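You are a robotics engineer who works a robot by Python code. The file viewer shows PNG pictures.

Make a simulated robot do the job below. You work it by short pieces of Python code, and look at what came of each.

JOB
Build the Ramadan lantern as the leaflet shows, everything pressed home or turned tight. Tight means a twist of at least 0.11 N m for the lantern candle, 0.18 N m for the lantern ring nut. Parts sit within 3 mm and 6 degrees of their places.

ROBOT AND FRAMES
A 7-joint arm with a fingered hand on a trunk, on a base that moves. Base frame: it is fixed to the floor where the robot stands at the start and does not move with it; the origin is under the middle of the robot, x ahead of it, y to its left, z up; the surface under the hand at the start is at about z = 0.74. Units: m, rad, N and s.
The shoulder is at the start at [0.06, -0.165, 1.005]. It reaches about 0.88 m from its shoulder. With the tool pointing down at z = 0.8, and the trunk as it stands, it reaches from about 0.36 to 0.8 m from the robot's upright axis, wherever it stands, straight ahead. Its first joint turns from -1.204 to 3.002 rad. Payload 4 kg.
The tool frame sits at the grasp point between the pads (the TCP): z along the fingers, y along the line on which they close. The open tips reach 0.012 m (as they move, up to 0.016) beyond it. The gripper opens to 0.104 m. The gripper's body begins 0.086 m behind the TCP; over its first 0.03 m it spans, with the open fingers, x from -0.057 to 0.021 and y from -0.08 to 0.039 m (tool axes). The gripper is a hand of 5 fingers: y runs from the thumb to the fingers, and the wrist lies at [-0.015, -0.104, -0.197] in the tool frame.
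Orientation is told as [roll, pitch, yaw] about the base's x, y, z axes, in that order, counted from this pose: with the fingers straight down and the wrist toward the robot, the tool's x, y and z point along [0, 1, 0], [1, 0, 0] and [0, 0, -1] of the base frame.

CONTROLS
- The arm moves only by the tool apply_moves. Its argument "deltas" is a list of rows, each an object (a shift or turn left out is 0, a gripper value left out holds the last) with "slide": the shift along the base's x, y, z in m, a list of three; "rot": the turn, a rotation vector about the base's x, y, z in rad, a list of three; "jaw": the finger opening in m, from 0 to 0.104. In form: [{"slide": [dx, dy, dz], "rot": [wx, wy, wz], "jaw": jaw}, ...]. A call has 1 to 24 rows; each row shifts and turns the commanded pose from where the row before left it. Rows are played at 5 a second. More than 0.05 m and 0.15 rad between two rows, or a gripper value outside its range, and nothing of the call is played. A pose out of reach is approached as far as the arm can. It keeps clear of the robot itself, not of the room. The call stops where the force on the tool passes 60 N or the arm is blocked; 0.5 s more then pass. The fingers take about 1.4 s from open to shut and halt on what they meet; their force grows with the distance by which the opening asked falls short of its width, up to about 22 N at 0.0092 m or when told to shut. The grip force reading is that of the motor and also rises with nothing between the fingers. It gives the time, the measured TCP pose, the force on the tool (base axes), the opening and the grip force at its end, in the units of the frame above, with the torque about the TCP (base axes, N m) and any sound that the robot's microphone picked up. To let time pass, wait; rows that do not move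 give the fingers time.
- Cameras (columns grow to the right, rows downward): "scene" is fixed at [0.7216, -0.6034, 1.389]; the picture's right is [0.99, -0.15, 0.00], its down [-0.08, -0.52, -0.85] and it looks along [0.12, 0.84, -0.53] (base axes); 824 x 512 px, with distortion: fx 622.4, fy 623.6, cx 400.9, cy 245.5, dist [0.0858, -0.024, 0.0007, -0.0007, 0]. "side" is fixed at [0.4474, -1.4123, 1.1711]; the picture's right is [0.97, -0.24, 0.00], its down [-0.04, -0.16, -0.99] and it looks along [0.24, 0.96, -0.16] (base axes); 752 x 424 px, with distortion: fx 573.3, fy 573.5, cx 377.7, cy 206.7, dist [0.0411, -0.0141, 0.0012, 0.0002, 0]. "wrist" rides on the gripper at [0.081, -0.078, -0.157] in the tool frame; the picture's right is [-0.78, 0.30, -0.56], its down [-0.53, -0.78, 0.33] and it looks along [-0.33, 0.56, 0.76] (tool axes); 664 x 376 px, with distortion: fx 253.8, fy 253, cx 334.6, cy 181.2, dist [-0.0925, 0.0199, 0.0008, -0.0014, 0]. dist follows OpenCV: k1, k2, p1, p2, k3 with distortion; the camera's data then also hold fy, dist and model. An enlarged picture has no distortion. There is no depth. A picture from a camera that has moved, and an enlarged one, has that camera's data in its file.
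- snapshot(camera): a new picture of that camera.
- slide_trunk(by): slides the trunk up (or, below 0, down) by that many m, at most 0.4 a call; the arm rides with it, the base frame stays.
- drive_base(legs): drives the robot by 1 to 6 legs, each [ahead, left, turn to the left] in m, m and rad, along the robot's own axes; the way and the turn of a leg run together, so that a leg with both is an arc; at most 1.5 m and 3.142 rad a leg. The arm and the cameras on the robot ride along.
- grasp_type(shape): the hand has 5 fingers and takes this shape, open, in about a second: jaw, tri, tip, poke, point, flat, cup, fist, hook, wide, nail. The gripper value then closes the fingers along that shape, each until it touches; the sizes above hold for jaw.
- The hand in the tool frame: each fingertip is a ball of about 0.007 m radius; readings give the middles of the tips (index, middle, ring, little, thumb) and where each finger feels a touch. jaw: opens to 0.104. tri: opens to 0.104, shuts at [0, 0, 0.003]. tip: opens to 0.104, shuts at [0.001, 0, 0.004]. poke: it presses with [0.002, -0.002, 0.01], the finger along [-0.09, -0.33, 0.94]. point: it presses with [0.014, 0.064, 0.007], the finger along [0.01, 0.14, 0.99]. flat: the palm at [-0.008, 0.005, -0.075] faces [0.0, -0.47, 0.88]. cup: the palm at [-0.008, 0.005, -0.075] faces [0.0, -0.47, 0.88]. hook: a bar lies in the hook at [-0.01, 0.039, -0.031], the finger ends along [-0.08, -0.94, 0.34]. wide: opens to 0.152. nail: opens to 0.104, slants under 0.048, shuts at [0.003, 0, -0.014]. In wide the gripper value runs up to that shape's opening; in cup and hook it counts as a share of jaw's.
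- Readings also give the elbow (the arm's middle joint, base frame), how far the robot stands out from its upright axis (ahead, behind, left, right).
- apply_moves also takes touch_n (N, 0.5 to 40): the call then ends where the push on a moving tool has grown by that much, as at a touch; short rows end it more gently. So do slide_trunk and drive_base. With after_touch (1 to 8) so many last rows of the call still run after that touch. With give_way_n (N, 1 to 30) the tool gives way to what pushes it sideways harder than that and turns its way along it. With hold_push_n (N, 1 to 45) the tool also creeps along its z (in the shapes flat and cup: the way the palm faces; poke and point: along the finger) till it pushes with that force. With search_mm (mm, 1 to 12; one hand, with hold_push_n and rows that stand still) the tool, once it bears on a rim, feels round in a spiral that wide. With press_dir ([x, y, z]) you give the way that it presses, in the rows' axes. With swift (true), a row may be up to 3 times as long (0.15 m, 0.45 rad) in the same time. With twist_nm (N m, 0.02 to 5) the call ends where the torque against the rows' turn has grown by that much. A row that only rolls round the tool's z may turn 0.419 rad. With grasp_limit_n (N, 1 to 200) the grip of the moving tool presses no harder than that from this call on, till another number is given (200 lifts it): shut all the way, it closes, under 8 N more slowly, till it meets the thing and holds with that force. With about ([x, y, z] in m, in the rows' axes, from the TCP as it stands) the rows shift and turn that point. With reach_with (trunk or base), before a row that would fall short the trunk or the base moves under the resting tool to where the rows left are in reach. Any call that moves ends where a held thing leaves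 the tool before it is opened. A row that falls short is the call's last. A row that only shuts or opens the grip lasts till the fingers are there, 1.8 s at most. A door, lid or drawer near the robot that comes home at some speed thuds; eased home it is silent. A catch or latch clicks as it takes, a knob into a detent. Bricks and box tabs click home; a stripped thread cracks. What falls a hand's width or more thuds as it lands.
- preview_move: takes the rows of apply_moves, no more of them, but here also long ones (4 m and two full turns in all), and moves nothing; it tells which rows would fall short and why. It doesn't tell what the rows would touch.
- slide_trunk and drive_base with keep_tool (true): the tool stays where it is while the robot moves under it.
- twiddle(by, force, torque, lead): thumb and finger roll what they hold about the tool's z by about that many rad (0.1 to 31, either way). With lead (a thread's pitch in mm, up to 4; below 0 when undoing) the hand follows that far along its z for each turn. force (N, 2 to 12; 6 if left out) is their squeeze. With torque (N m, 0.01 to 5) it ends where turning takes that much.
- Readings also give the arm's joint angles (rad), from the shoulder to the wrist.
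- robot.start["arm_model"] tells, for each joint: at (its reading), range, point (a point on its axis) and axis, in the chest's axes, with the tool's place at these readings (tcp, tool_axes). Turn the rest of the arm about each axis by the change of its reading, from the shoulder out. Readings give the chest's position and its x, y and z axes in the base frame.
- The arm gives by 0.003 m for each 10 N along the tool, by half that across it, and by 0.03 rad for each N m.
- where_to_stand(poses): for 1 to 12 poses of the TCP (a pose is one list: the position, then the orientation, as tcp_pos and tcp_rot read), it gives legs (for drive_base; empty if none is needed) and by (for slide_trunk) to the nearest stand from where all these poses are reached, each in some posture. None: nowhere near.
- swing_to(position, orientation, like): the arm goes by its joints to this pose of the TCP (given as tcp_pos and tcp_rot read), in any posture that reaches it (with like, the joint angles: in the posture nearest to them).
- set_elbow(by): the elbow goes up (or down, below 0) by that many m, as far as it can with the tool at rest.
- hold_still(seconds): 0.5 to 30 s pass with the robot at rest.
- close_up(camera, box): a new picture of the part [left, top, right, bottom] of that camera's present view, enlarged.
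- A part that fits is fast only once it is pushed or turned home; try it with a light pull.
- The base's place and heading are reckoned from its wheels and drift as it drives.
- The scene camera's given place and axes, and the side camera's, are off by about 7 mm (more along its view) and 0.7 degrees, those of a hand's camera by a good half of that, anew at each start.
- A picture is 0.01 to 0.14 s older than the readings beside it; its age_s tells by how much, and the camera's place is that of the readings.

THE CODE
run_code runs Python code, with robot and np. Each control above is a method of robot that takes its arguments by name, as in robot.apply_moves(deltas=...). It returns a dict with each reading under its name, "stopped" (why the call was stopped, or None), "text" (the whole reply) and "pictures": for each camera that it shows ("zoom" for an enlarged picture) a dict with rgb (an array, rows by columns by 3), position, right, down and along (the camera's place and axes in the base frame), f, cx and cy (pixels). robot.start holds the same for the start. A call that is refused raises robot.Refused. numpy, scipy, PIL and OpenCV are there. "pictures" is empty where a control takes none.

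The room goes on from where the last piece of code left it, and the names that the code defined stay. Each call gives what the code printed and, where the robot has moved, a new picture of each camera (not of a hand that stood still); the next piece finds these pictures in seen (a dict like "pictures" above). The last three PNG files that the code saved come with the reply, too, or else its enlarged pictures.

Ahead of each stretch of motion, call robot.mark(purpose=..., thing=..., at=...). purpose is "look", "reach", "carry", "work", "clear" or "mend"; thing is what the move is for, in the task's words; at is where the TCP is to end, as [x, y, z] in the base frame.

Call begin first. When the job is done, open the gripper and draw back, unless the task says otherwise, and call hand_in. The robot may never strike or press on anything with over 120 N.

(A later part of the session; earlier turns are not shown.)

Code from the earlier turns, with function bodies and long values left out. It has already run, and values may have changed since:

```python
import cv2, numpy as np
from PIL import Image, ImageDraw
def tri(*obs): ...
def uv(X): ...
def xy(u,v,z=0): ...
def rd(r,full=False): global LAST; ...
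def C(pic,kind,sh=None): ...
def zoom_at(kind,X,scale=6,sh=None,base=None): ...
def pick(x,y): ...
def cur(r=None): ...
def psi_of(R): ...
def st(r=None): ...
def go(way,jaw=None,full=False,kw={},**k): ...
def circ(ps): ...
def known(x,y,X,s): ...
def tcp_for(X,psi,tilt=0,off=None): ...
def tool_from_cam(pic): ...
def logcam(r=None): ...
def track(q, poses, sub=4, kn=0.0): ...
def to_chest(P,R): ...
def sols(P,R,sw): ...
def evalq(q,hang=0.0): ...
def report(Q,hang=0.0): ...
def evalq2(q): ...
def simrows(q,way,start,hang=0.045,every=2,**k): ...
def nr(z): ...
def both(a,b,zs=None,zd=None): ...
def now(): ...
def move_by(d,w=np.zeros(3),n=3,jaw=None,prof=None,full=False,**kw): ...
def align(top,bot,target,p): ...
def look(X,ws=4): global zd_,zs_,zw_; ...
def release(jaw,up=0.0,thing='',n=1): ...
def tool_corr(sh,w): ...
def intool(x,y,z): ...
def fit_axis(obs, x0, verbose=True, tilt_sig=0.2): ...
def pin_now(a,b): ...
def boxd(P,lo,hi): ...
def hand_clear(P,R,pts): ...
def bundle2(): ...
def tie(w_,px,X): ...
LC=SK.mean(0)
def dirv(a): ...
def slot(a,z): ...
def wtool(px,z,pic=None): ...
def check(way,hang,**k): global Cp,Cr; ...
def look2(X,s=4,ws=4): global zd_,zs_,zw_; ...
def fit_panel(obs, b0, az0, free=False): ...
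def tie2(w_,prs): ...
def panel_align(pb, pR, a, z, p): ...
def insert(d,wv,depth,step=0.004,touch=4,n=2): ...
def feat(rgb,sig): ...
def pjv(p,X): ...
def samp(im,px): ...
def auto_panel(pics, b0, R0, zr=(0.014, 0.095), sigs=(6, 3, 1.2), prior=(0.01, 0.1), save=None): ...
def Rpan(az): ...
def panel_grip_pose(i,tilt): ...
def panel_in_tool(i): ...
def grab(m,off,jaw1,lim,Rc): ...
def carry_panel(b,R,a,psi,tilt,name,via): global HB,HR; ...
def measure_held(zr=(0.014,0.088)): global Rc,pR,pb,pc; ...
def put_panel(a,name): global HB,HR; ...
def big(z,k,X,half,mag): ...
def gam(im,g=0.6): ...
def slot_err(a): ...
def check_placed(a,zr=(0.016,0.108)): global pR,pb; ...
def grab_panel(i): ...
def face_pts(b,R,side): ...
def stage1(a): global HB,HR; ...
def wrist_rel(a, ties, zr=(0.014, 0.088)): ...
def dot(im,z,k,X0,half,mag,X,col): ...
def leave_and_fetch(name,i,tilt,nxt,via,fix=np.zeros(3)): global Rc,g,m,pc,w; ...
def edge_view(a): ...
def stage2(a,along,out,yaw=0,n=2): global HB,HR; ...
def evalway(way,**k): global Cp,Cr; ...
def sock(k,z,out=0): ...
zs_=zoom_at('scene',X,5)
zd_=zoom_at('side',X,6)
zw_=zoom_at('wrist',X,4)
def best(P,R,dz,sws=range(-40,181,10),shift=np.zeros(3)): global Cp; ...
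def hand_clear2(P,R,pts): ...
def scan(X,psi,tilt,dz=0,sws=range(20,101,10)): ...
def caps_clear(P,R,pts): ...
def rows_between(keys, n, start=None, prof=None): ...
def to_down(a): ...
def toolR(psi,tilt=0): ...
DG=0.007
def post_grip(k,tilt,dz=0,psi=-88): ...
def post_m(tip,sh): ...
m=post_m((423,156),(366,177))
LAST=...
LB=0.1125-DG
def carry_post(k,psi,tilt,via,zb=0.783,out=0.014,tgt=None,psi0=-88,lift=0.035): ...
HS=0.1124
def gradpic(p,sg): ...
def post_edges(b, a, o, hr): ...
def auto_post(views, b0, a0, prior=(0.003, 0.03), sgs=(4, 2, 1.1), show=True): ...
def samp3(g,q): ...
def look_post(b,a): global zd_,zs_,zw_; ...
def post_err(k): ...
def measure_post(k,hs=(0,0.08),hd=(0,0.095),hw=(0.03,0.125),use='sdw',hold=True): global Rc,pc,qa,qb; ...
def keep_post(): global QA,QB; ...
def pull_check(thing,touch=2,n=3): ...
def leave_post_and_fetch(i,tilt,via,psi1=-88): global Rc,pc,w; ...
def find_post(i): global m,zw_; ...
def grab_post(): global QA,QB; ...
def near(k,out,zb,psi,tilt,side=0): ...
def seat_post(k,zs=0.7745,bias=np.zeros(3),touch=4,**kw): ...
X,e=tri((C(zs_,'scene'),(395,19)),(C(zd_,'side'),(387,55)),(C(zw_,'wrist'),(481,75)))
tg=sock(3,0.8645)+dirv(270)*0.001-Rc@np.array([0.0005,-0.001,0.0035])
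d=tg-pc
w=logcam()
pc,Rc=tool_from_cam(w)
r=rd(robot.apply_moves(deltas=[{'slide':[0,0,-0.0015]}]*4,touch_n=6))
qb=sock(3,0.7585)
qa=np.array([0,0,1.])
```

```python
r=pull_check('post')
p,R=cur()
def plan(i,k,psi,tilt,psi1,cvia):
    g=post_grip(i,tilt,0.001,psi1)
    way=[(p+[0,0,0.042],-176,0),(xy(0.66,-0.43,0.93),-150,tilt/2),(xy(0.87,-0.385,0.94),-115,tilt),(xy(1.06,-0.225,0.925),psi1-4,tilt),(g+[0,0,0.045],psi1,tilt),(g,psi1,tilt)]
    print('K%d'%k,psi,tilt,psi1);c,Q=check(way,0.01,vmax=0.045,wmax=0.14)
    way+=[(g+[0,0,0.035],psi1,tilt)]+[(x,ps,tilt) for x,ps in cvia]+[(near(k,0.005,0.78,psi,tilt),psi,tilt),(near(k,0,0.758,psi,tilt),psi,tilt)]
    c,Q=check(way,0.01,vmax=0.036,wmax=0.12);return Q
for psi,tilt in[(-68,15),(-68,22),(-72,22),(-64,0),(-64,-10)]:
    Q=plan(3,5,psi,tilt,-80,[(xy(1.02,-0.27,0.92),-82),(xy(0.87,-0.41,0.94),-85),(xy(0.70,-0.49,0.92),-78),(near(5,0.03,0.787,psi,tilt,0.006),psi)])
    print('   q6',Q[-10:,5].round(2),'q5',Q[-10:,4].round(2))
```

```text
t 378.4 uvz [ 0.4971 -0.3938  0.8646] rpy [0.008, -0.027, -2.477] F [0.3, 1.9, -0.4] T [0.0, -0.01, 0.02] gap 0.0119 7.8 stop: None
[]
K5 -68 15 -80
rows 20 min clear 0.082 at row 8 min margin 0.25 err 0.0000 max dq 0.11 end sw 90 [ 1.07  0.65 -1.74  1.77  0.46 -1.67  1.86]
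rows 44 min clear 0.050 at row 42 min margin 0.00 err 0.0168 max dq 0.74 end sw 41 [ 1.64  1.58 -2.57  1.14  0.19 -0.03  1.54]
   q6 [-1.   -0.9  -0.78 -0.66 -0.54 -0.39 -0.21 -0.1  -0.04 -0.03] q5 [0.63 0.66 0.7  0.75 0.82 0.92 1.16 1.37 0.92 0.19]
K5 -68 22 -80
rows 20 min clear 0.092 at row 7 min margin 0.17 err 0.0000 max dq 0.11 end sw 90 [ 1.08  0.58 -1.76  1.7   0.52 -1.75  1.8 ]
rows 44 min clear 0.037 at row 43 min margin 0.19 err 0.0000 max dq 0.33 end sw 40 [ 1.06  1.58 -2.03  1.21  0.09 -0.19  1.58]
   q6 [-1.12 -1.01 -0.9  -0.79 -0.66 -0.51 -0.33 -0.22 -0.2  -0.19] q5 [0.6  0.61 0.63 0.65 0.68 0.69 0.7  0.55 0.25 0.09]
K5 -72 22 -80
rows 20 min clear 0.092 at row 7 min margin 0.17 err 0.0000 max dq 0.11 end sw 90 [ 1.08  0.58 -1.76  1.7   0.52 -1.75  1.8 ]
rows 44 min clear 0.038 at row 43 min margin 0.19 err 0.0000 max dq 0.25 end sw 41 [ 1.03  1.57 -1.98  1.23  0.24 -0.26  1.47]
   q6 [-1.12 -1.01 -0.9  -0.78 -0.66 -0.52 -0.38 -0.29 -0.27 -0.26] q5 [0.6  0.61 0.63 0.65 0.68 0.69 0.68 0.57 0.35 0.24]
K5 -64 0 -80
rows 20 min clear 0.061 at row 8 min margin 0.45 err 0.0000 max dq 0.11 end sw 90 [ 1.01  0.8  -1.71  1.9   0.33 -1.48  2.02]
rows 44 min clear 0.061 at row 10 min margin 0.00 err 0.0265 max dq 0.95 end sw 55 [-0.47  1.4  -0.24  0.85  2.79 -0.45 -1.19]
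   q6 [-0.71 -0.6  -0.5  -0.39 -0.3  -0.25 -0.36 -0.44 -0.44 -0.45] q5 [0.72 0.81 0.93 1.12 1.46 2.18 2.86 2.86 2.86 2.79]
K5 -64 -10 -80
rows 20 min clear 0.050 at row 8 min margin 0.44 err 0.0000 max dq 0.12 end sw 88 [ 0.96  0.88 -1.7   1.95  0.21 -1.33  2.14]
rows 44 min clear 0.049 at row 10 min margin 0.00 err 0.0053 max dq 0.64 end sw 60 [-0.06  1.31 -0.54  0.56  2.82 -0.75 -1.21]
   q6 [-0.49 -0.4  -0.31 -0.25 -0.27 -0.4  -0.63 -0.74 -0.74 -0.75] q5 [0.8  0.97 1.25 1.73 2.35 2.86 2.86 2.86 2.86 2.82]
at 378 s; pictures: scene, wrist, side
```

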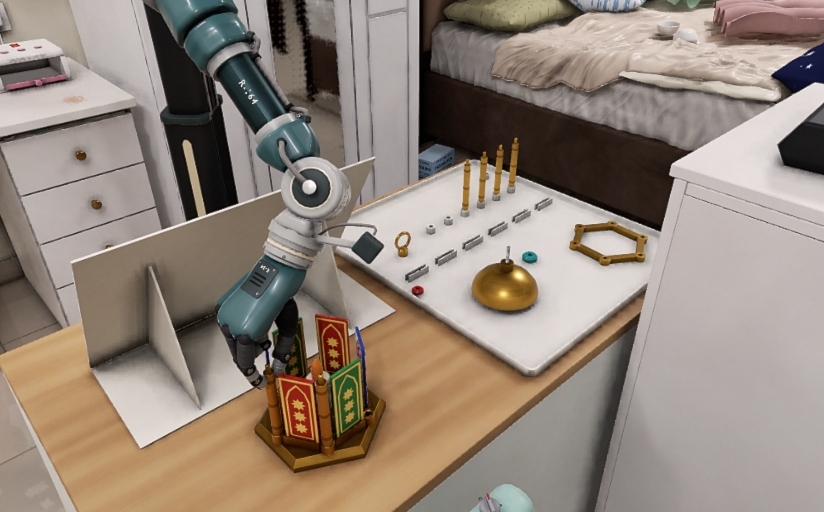

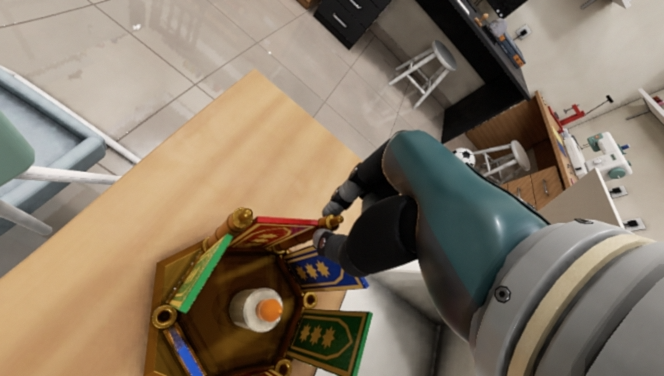

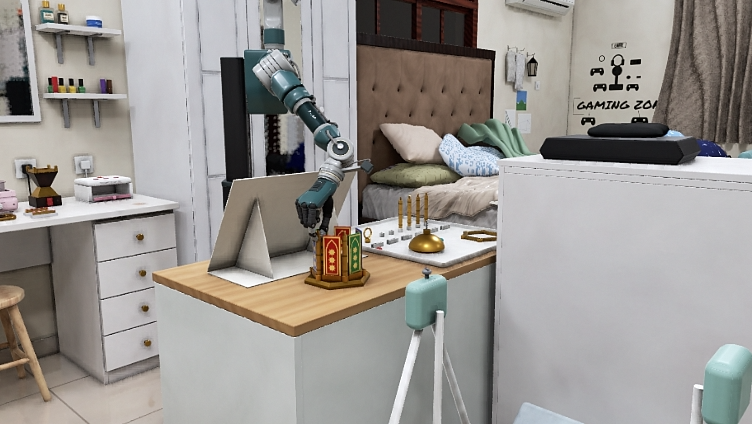

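```python
r=pull_check('post',2,3)
qb=sock(3,0.7585);qa=np.array([0,0,1.]);measure_post(3,hs=(0.012,0.125),hd=(0.012,0.125),hw=(0.09,0.125),hold=False)
p,R=cur()
for psi,tilt,psi1 in[(-68,27,-75),(-70,25,-75)]:
    Q=plan(3,5,psi,tilt,psi1,[(xy(1.02,-0.27,0.92),-78),(xy(0.87,-0.41,0.94),-82),(xy(0.70,-0.49,0.92),-78),(near(5,0.03,0.787,psi,tilt,0.006),psi)])
    print('   q6',Q[-10:,5].round(2),'q5',Q[-10:,4].round(2))
```

```text
t 379.6 uvz [ 0.4972 -0.3944  0.8695] rpy [0.012, -0.029, -2.477] F [0.3, 1.0, -1.6] T [0.02, 0.02, 0.05] gap 0.01 8.1 stop: stopped in row 3: the force on the tool changed by as much as was asked; the commanded pose now lies on the row's line, as far along as the tool got
[]
predicted [ 0.4964 -0.3942  0.7585]
foot [ 0.4963 -0.3933  0.758 ] shoulder [ 0.4962 -0.3938  0.8704] lean 0.3 match [0.58, 0.61, 0.47] wrist off [-0.2  0.5  0.1]
foot out 0.1 ccw -0.9 z 0.7580 | top out 0.2 ccw -0.4
K5 -68 27 -75
rows 20 min clear 0.092 at row 0 min margin 0.16 err 0.0000 max dq 0.11 end sw 89 [ 1.1   0.55 -1.8   1.68  0.5  -1.77  1.7 ]
rows 44 min clear 0.028 at row 43 min margin 0.18 err 0.0000 max dq 0.23 end sw 40 [ 1.04  1.57 -2.    1.25  0.07 -0.31  1.54]
   q6 [-1.15 -1.06 -0.96 -0.85 -0.74 -0.59 -0.42 -0.32 -0.31 -0.31] q5 [0.56 0.57 0.58 0.59 0.6  0.59 0.52 0.37 0.17 0.07]
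K5 -70 25 -75
rows 20 min clear 0.092 at row 0 min margin 0.18 err 0.0000 max dq 0.11 end sw 89 [ 1.09  0.57 -1.79  1.7   0.49 -1.74  1.72]
rows 44 min clear 0.032 at row 43 min margin 0.20 err 0.0000 max dq 0.23 end sw 41 [ 1.03  1.57 -1.99  1.24  0.15 -0.29  1.5 ]
   q6 [-1.12 -1.03 -0.92 -0.82 -0.7  -0.57 -0.41 -0.32 -0.3  -0.29] q5 [0.57 0.58 0.6  0.61 0.63 0.63 0.59 0.45 0.25 0.15]
at 380 s; pictures: scene, wrist, side, a.png, b.png, c.png
```

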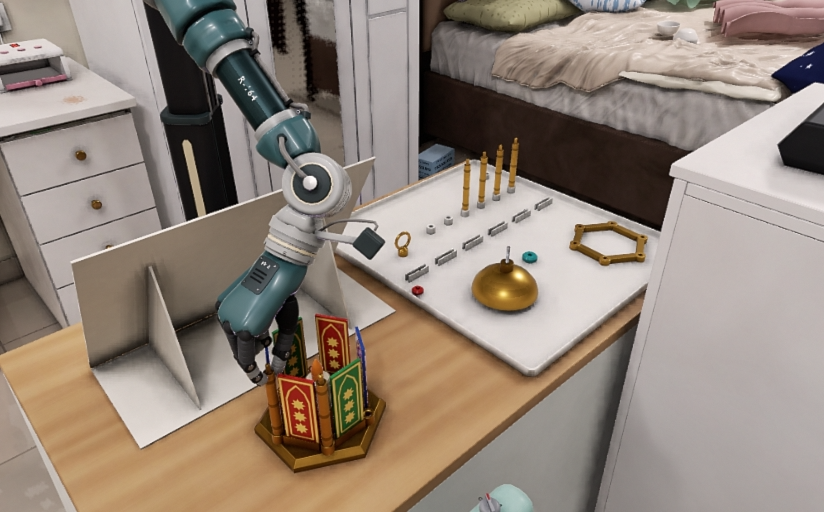

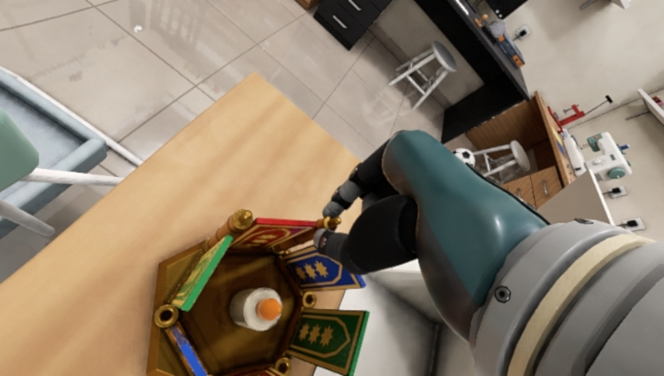

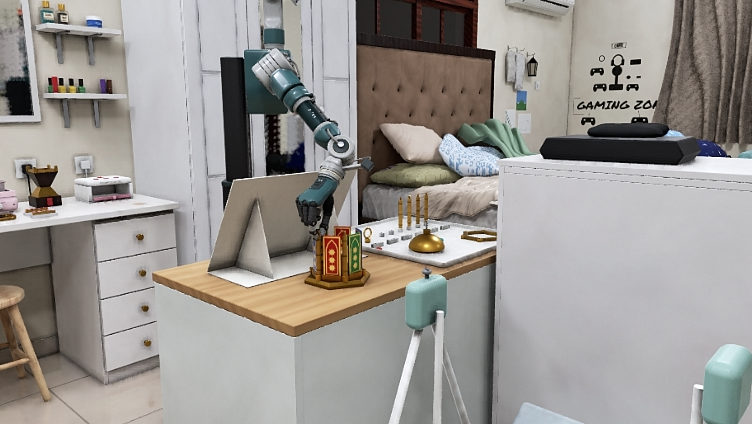

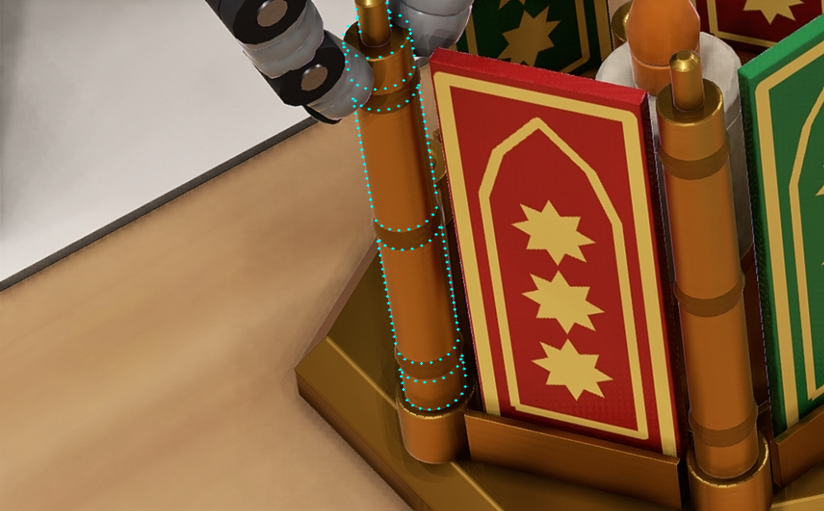

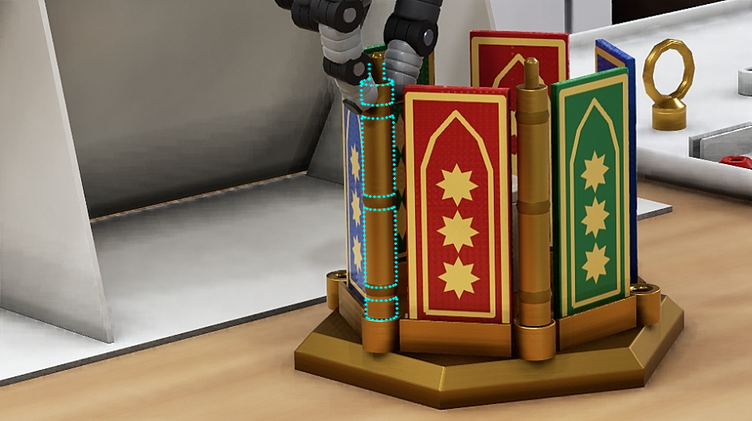

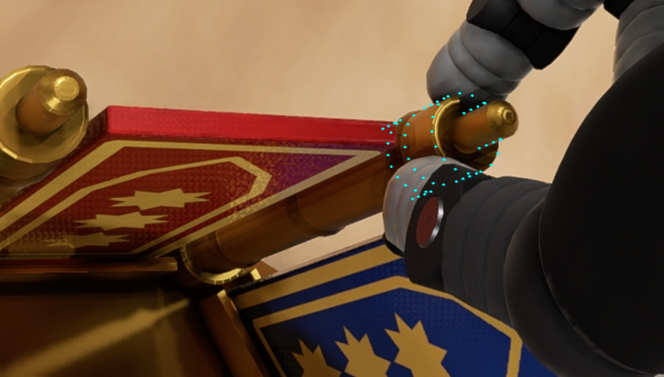

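```python
leave_post_and_fetch(3,25,[(xy(0.66,-0.43,0.93),-150,12),(xy(0.87,-0.385,0.94),-115,22),(xy(1.06,-0.225,0.925),-82,25)],psi1=-78)
for a in(30,90,150,210,270): print(a);check_placed(a)
z4=zoom_at('scene',np.r_[LC[:2],0.82],4);Image.fromarray(z4['rgb']).save('b.png')
```

```text
t 381.4 uvz [ 0.4967 -0.3946  0.8693] rpy [0.01, -0.029, -2.479] F [-0.2, 0.0, -0.2] T [-0.03, 0.01, 0.0] gap 0.0237 0.1 stop: None
rows 20 min clear 0.092 at row 7 min margin 0.16 err 0.0000 max dq 0.10 end sw 90 [ 1.09  0.55 -1.78  1.67  0.52 -1.77  1.75]
t 386.5 uvz [ 1.1072 -0.1661  0.8581] rpy [-0.434, -0.05, -0.736] F [-0.3, -0.3, 0.5] T [0.01, -0.06, -0.03] gap 0.0259 0.0 stop: None
   psi -76.4 sw 90 q [ 1.08   0.578 -1.768  1.709  0.496 -1.775  1.751] elbow [ 0.8805 -0.1631  1.1629] chest z 1.3072 leaflet el 0.135
   miss mm [-3.2  0.2  0.7]
foot [ 1.1085 -0.1678  0.7465] shoulder [ 1.1088 -0.1676  0.8589] lean 0.2 match [0.71] wrist off [-0. -0. -0.]
m [0.0025 0.0001 0.0061] by pose [ 0.0028 -0.0008  0.0041]
30
bottom [ 0.6115 -0.364   0.7574] top [ 0.6115 -0.3645  0.8694] az -59.8 match [0.96, 0.25] wrist off [0. 0. 0.]
bottom along -1.1 out -0.0 z 0.7574 yaw -0.0 | top along -0.7 out -0.3
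90
bottom [ 0.5608 -0.3369  0.758 ] top [ 0.5605 -0.3375  0.87  ] az 0.5 match [0.88, 0.28] wrist off [0. 0. 0.]
bottom along -1.5 out -0.4 z 0.7580 yaw 0.2 | top along -1.8 out -0.9
150
bottom [ 0.5122 -0.3662  0.7575] top [ 0.5089 -0.3638  0.8694] az 60.2 match [0.88] wrist off [0. 0. 0.]
bottom along -1.0 out 0.2 z 0.7575 yaw -0.1 | top along -0.5 out 4.3
210
bottom [ 0.5133 -0.4236  0.7572] top [ 0.5132 -0.4238  0.8692] az 120.3 match [1.0, 0.99] wrist off [0. 0. 0.]
bottom along -0.8 out 0.3 z 0.7572 yaw 0.0 | top along -1.0 out 0.6
270
bottom [ 0.5642 -0.4507  0.7571] top [ 0.5641 -0.4509  0.8691] az -178.9 match [0.99, 0.99] wrist off [0. 0. 0.]
bottom along -1.4 out -0.4 z 0.7571 yaw 0.8 | top along -1.2 out -0.1
at 387 s; pictures: scene, wrist, side, a.png, b.png
```

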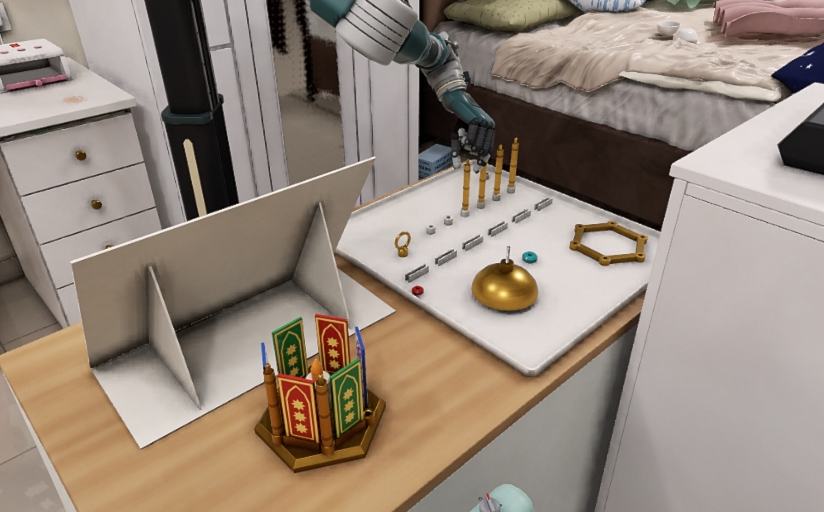

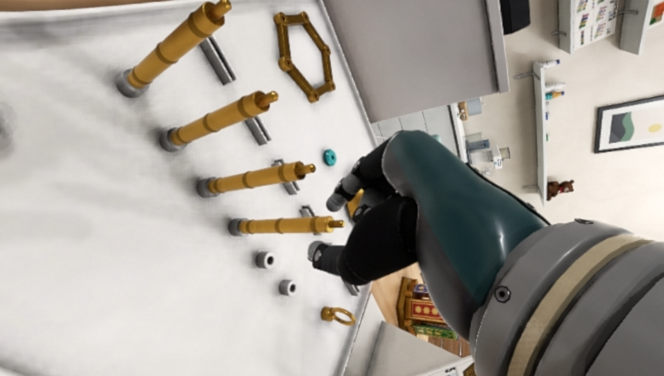

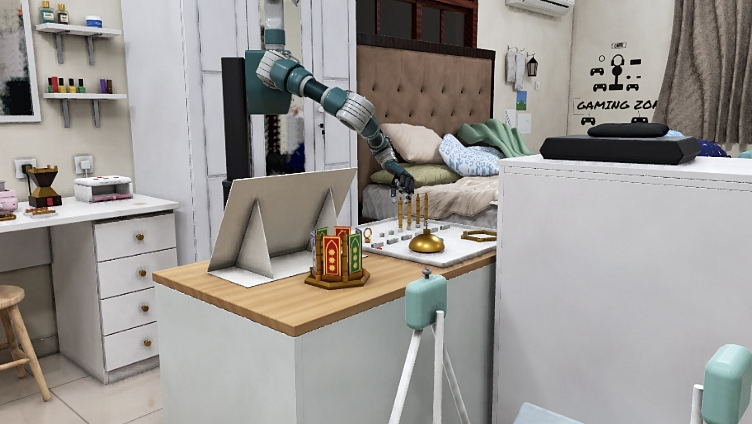

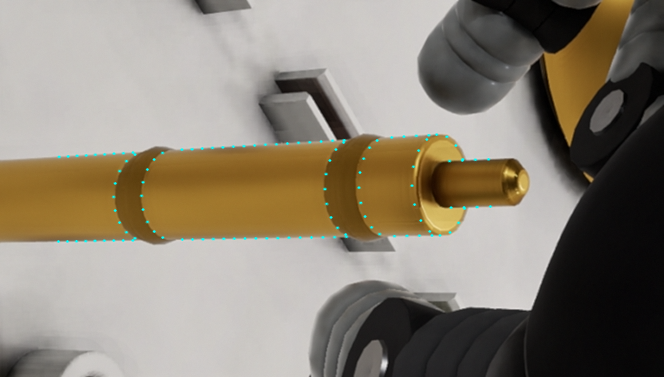

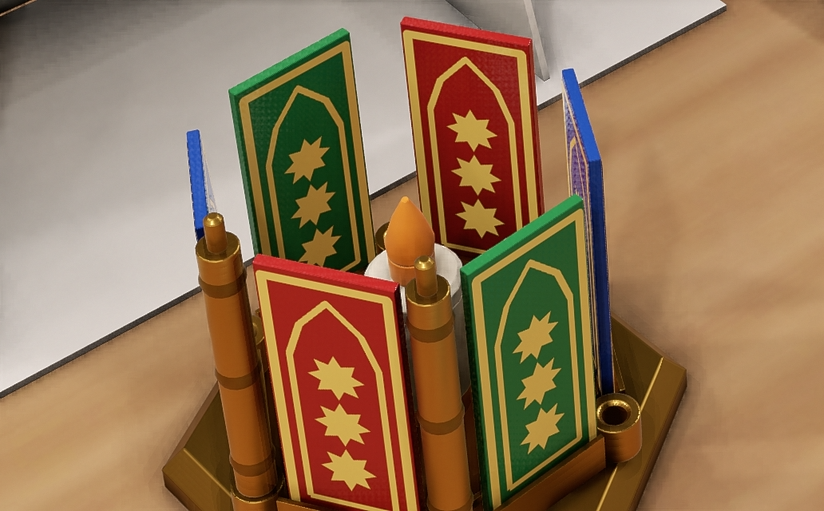

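```python
PINB=np.array([0.0005,-0.0008,0.0036])
def perp():
    a=Rc.T@np.array([0,0,-1.]);e=m-PINB;x=np.cross([0,1,0],a);x/=np.linalg.norm(x);return e@x,e[1],e@a,x,a
def centre_post(i,tol=0.0007):
    global pc,Rc
    robot.mark(purpose='reach',thing='post',at=(pc+Rc@(m-PINB)).tolist())
    for it in range(3):
        ex,ey,ez,x,a=perp();print('off mm: side %.1f across %.1f down %.1f'%(ex*1e3,ey*1e3,ez*1e3))
        if abs(ex)<tol and abs(ey)<0.002 and -0.002<ez<0.0018: return True
        if it==2: return abs(ex)<0.001
        d=x*ex+np.array([0,ey,0])*(abs(ey)>0.001)+a*ez*(it==0 and abs(ez)>0.001)
        rd(robot.apply_moves(deltas=[{'slide':(Rc@d).tolist(),'jaw':0.022}]));pc,Rc=tool_from_cam(logcam());find_post(i)
def close_post():
    global QB,QA,LB
    r=rd(robot.apply_moves(deltas=[{'jaw':0.0}],grasp_limit_n=7));print(r['fingertips'][0],r['fingertips'][4],r.get('touch'));logcam()
    assert r['finger_force']>5 and r['touch'][4] is not None and r['touch'][0] is not None
    ex,ey,ez,x,a=perp();LB=HS-DG+ez;QA=Rc.T@np.array([0,0,1.]);QB=np.array([0.0005,-0.002,0.0032])-QA*LB;print('LB',LB)
if centre_post(3): close_post()
```

```text
off mm: side 0.8 across 0.9 down 3.0
t 387.2 uvz [ 1.1091 -0.1679  0.8551] rpy [-0.434, -0.05, -0.736] F [-0.9, 0.8, 0.5] T [-0.01, 0.0, -0.02] gap 0.0219 0.0 stop: None
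foot [ 1.108  -0.167   0.7473] shoulder [ 1.1082 -0.167   0.8597] lean 0.1 match [0.71] wrist off [-0. -0. -0.]
m [-0.0002 -0.001   0.0026] by pose [ 0.0008 -0.0012  0.0012]
off mm: side -0.2 across -0.2 down -1.2
t 388.5 uvz [ 1.1091 -0.1678  0.8549] rpy [-0.434, -0.05, -0.736] F [-0.2, -0.9, -0.4] T [0.02, -0.02, 0.01] gap 0.0107 7.1 stop: None
[0.0006, 0.012, 0.0047] [-0.0001, -0.0114, 0.0031] [[0.0009, 0.0059, 0.0029], None, None, None, [-0.0002, -0.0047, 0.0031]]
LB 0.1042061069342478
at 388 s; pictures: scene, wrist, side, a.png
```

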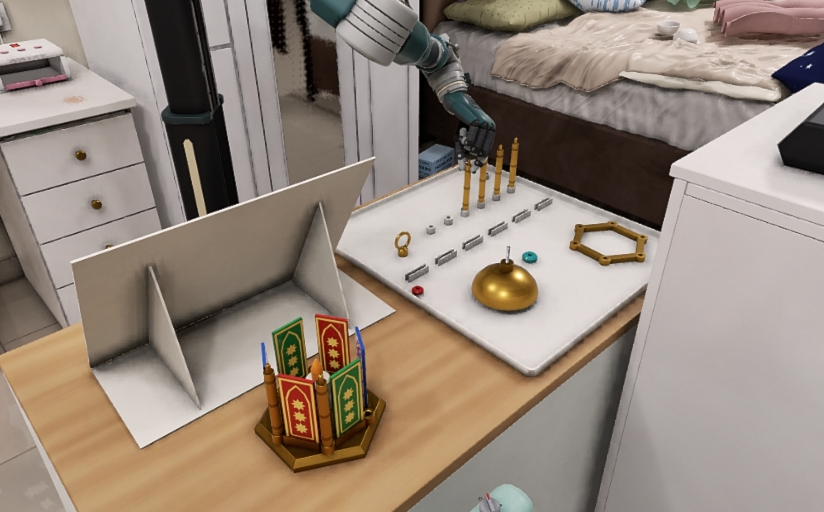

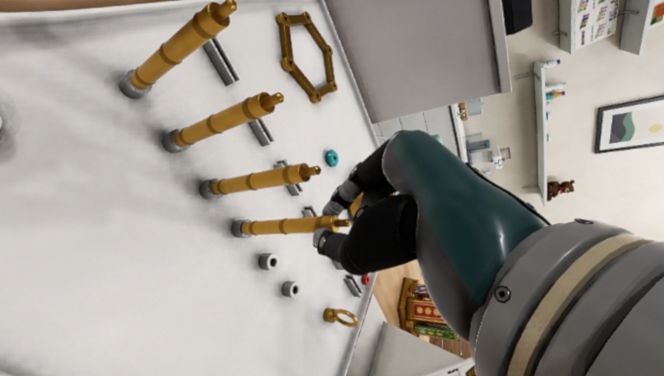

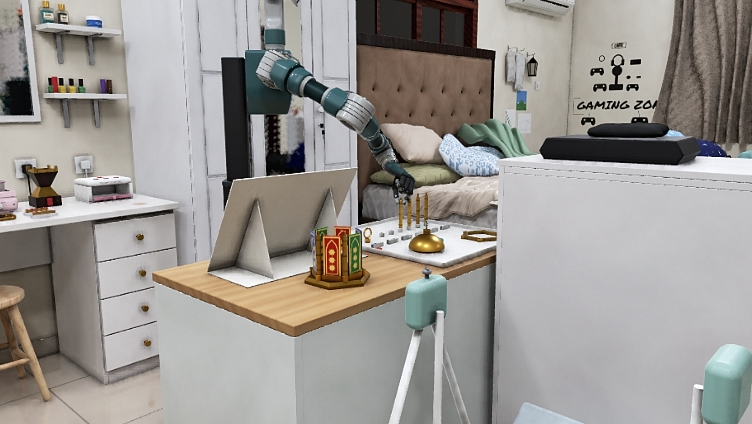

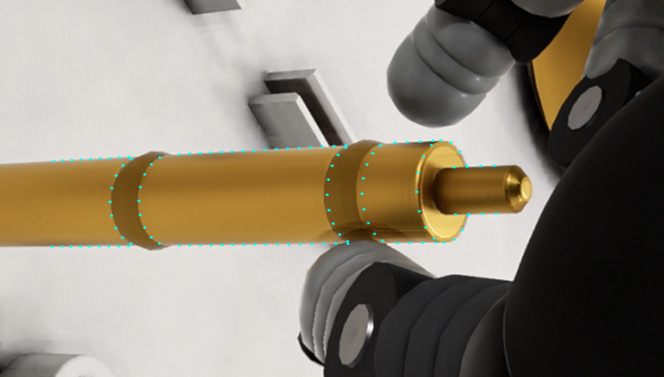

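```python
def near(k,out,zb,psi,tilt,side=0): return sock(k,zb,out)+dirv(60*k+90)*side-toolR(psi,tilt)@QB
def set_QB():
    global QB
    t=LAST['touch'];c=(np.array(t[0])+np.array(t[4]))/2;QB=np.array([c[0],c[1],0.0033])-QA*LB
set_QB()
carry_post(5,-70,25,lambda t:[(xy(0.99,-0.27,0.925),-80),(xy(0.85,-0.395,0.945),-84),(xy(0.70,-0.485,0.92),-78),(near(5,0.028,0.787,-70,25,0.006),-71)],tgt=near(5,0.006,0.781,-70,25),psi0=-78)
measure_post(5)
```

```text
rows 21 min clear 0.046 at row 20 min margin 0.16 err 0.0000 max dq 0.14 end sw 45 [ 1.04  1.61 -1.92  1.28  0.33 -0.3   1.28]
t 393.1 uvz [ 0.6002 -0.4514  0.8874] rpy [-0.432, -0.045, -0.601] F [0.3, 0.3, -0.7] T [-0.02, 0.01, 0.04] gap 0.0108 7.1 stop: None
   psi -68.6 sw 43 q [ 0.888  1.623 -1.785  1.311  0.279 -0.312  1.339] elbow [ 0.5774 -0.1037  1.3077] chest z 1.3094 leaflet cam 0.042
   miss mm [ 0.1  3.7 -0.9]
[[0.0001, 0.0071, 0.0031], None, None, None, [0.0012, -0.0048, 0.0024]]
predicted [ 0.6002 -0.4526  0.7808]
foot [ 0.6007 -0.4508  0.781 ] shoulder [ 0.5997 -0.4529  0.8933] lean 1.2 match [0.64, 0.71, 0.58] wrist off [ 1.  -0.8 -0.7]
foot out 2.3 ccw 4.1 z 0.7810 | top out 3.6 ccw 2.2
at 393 s; pictures: scene, wrist, side, a.png, b.png, c.png
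```

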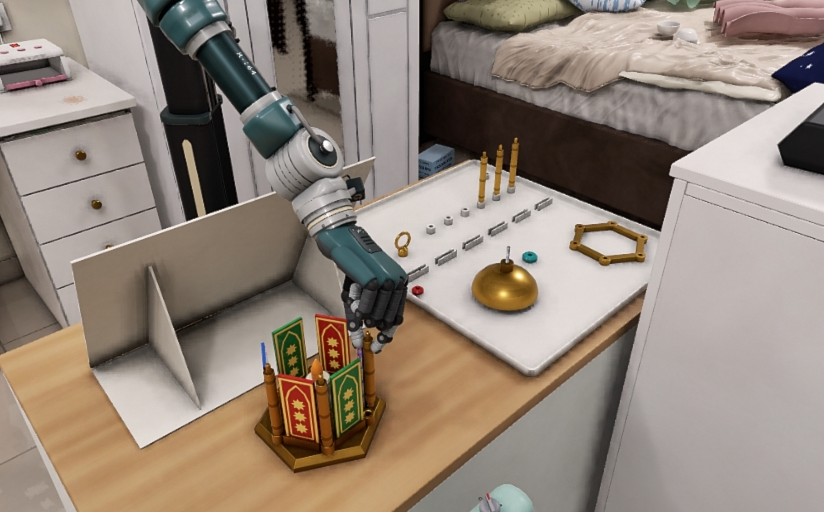

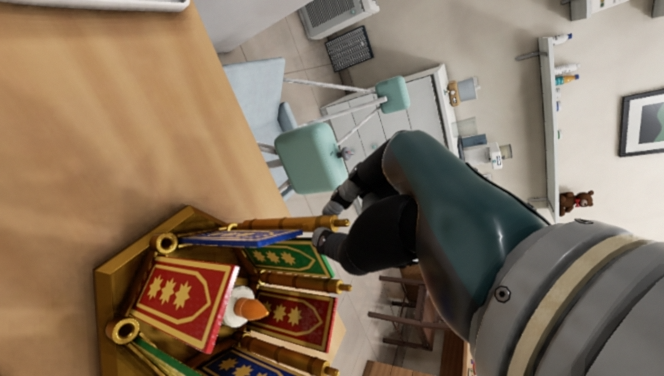

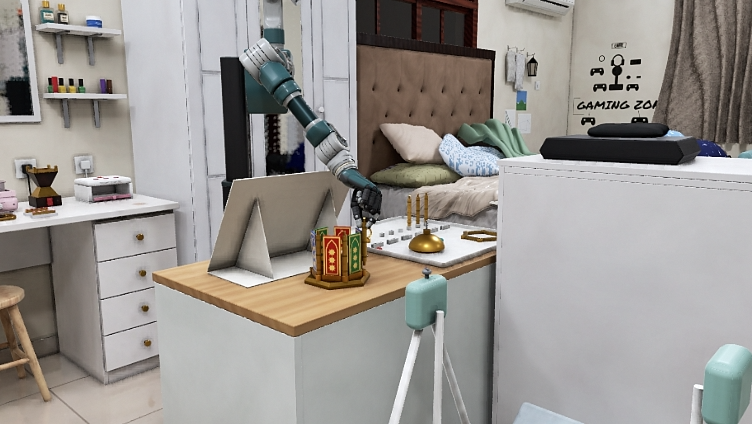

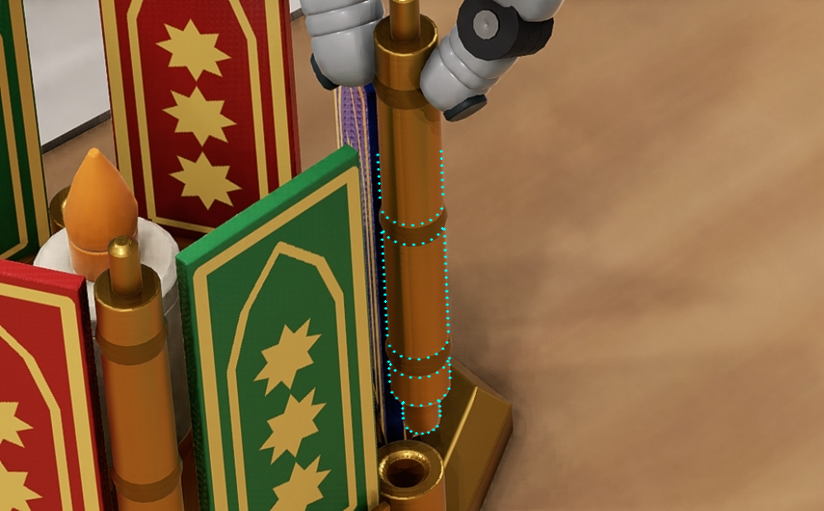

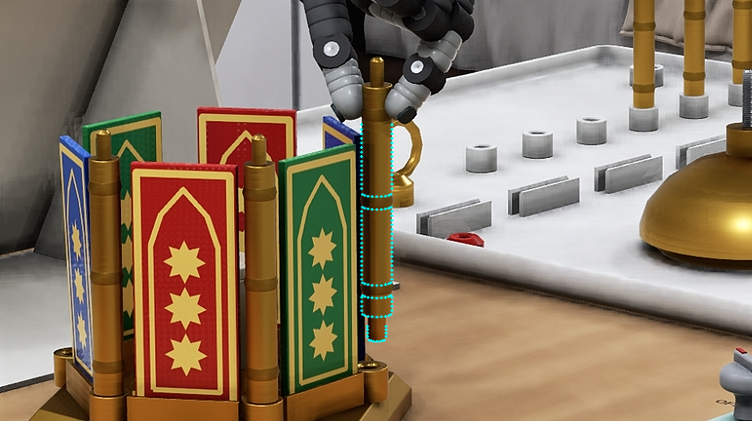

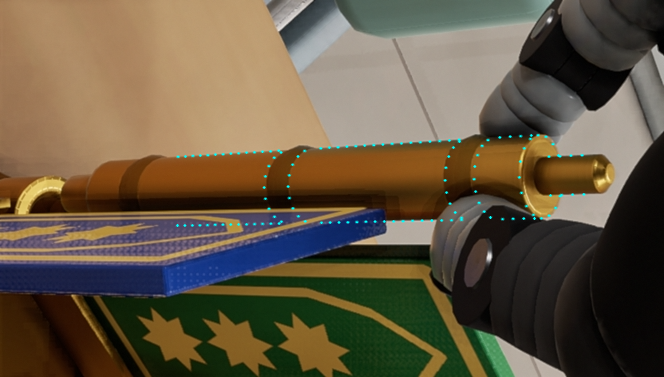

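```python
def start_post(k,zs=0.7755,ze=0.7665,bias=np.zeros(3),**kw):
    keep_post();z0=min(zs,qb[2])
    d,wv=align(qb+qa*0.1,qb,sock(k,z0)+bias,pc);print(uv(d),np.degrees(wv))
    rows=[{'slide':(d*a).tolist(),'rot':(wv*a).tolist()} for a in(0.45,0.4,0.15)]+[{'slide':[0,0,(ze-z0)/3]}]*3
    r=rd(robot.apply_moves(deltas=rows,touch_n=2.5));print([l for l in r['text'].split('\n') if 'heard' in l],r.get('touch'));logcam()
    measure_post(k,**kw)
def press_post(k,touch=5,fix=True,**kw):
    keep_post();e=sock(k,0)-(qb+qa*LB);e[2]=0
    if not fix or np.linalg.norm(e)<0.0008: e*=0
    n=int(np.ceil((qb[2]-0.758+0.005)/0.0025))
    robot.mark(purpose='work',thing='post',at=(pc-[0,0,qb[2]-0.758]).tolist())
    rows=[{'slide':(e/2+[0,0,-0.001]).tolist()}]*2+[{'slide':[0,0,-0.0025]}]*n
    r=rd(robot.apply_moves(deltas=rows,touch_n=touch));h=[l for l in r['text'].split('\n') if 'heard' in l];print(h,r.get('touch'));logcam()
    globals().update(qb=sock(k,0.7585),qa=np.array([0,0,1.]));measure_post(k,hold=False,**kw);return h
start_post(5,hs=(0.012,0.125),hd=(0.012,0.125),hw=(0.03,0.125))
```

```text
[-0.0038  0.0019 -0.0055] [-1.1869 -0.1958  0.    ]
t 394.8 uvz [ 0.5988 -0.4509  0.8743] rpy [-0.448, -0.06, -0.602] F [-1.2, 0.5, 0.3] T [0.04, -0.02, 0.01] gap 0.0108 6.8 stop: None
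[] [[0.0008, 0.0064, 0.0032], None, None, None, [0.0013, -0.0054, 0.0026]]
predicted [ 0.5956 -0.4529  0.7686]
foot [ 0.5951 -0.451   0.7679] shoulder [ 0.5968 -0.4532  0.8803] lean 1.4 match [0.59, 0.66, 0.63] wrist off [ 0.2 -0.6  0.3]
foot out -0.3 ccw -0.9 z 0.7679 | top out 2.4 ccw -0.5
at 395 s; pictures: scene, wrist, side, a.png, b.png, c.png
```

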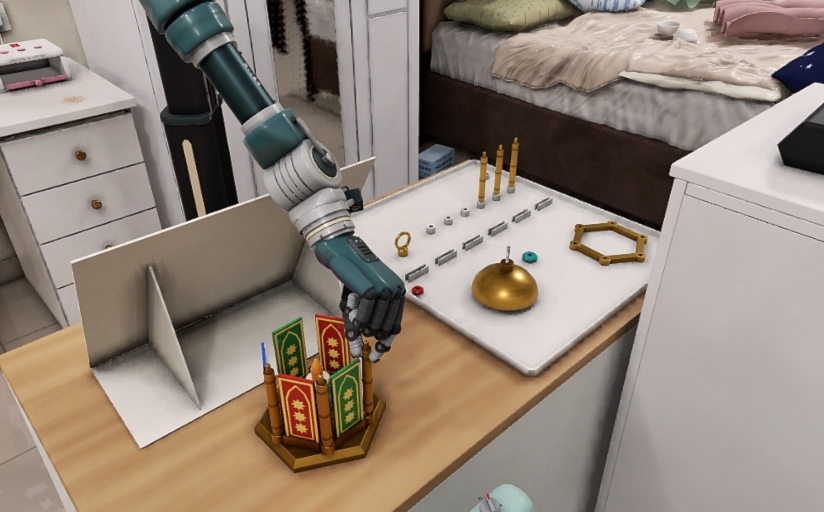

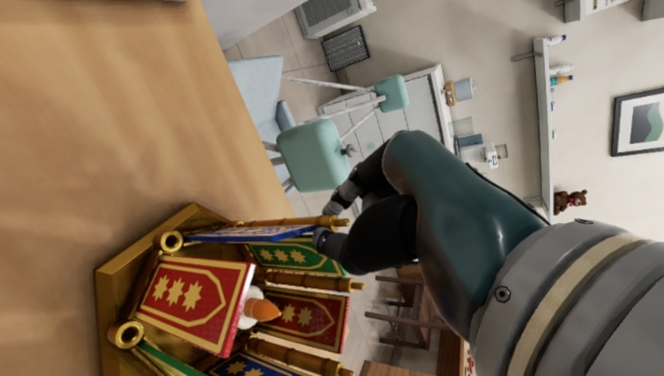

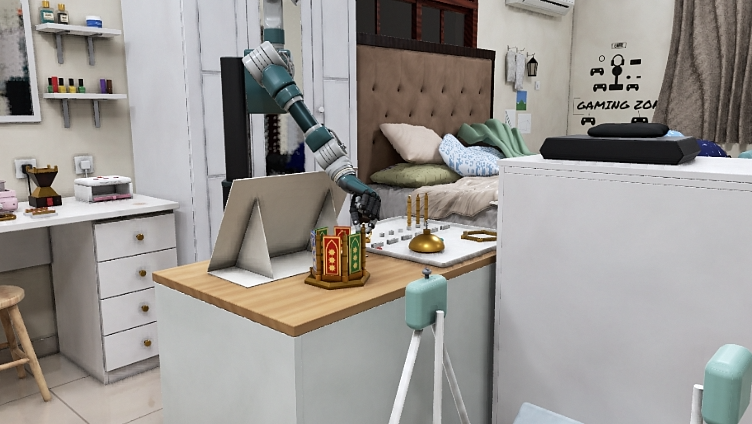

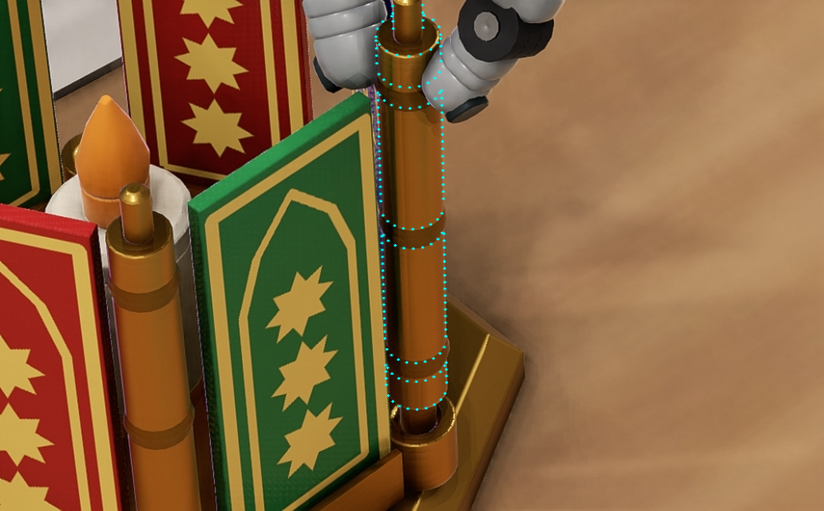

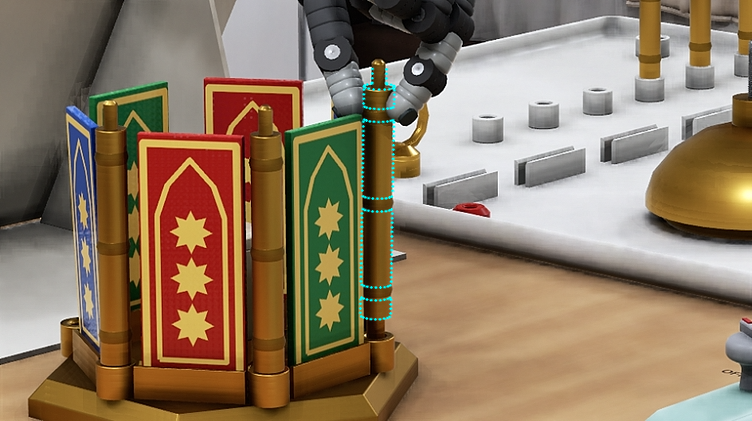

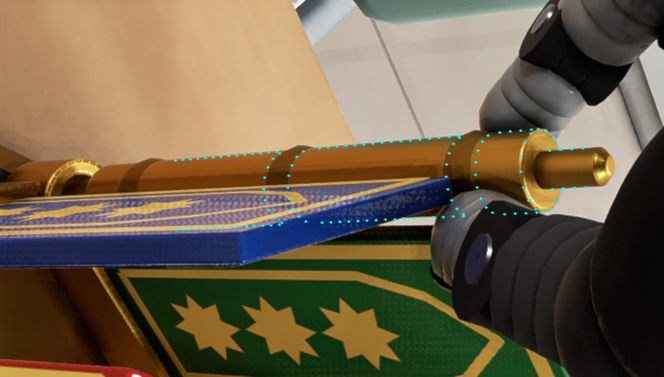

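```python
h=press_post(5,hs=(0.012,0.125),hd=(0.012,0.125),hw=(0.03,0.125))
```

```text
t 397.3 uvz [ 0.5967 -0.449   0.8652] rpy [-0.448, -0.06, -0.602] F [-0.8, -2.0, 0.5] T [-0.05, -0.01, -0.01] gap 0.0111 6.9 stop: stopped in row 7: the force on the tool changed by as much as was asked; the commanded pose now lies on the row's line, as far along as the tool got
['heard: snap'] [[0.001, 0.0078, 0.0022], None, None, None, [-0.0006, -0.0054, 0.0028]]
predicted [ 0.596  -0.4509  0.7585]
foot [ 0.5962 -0.4498  0.7579] shoulder [ 0.5957 -0.4507  0.8703] lean 0.5 match [0.63, 0.63, 0.59] wrist off [ 1.2 -1.4  0. ]
foot out -0.8 ccw 0.7 z 0.7579 | top out -0.2 ccw -0.1
at 397 s; pictures: scene, wrist, side, a.png, b.png, c.png
```

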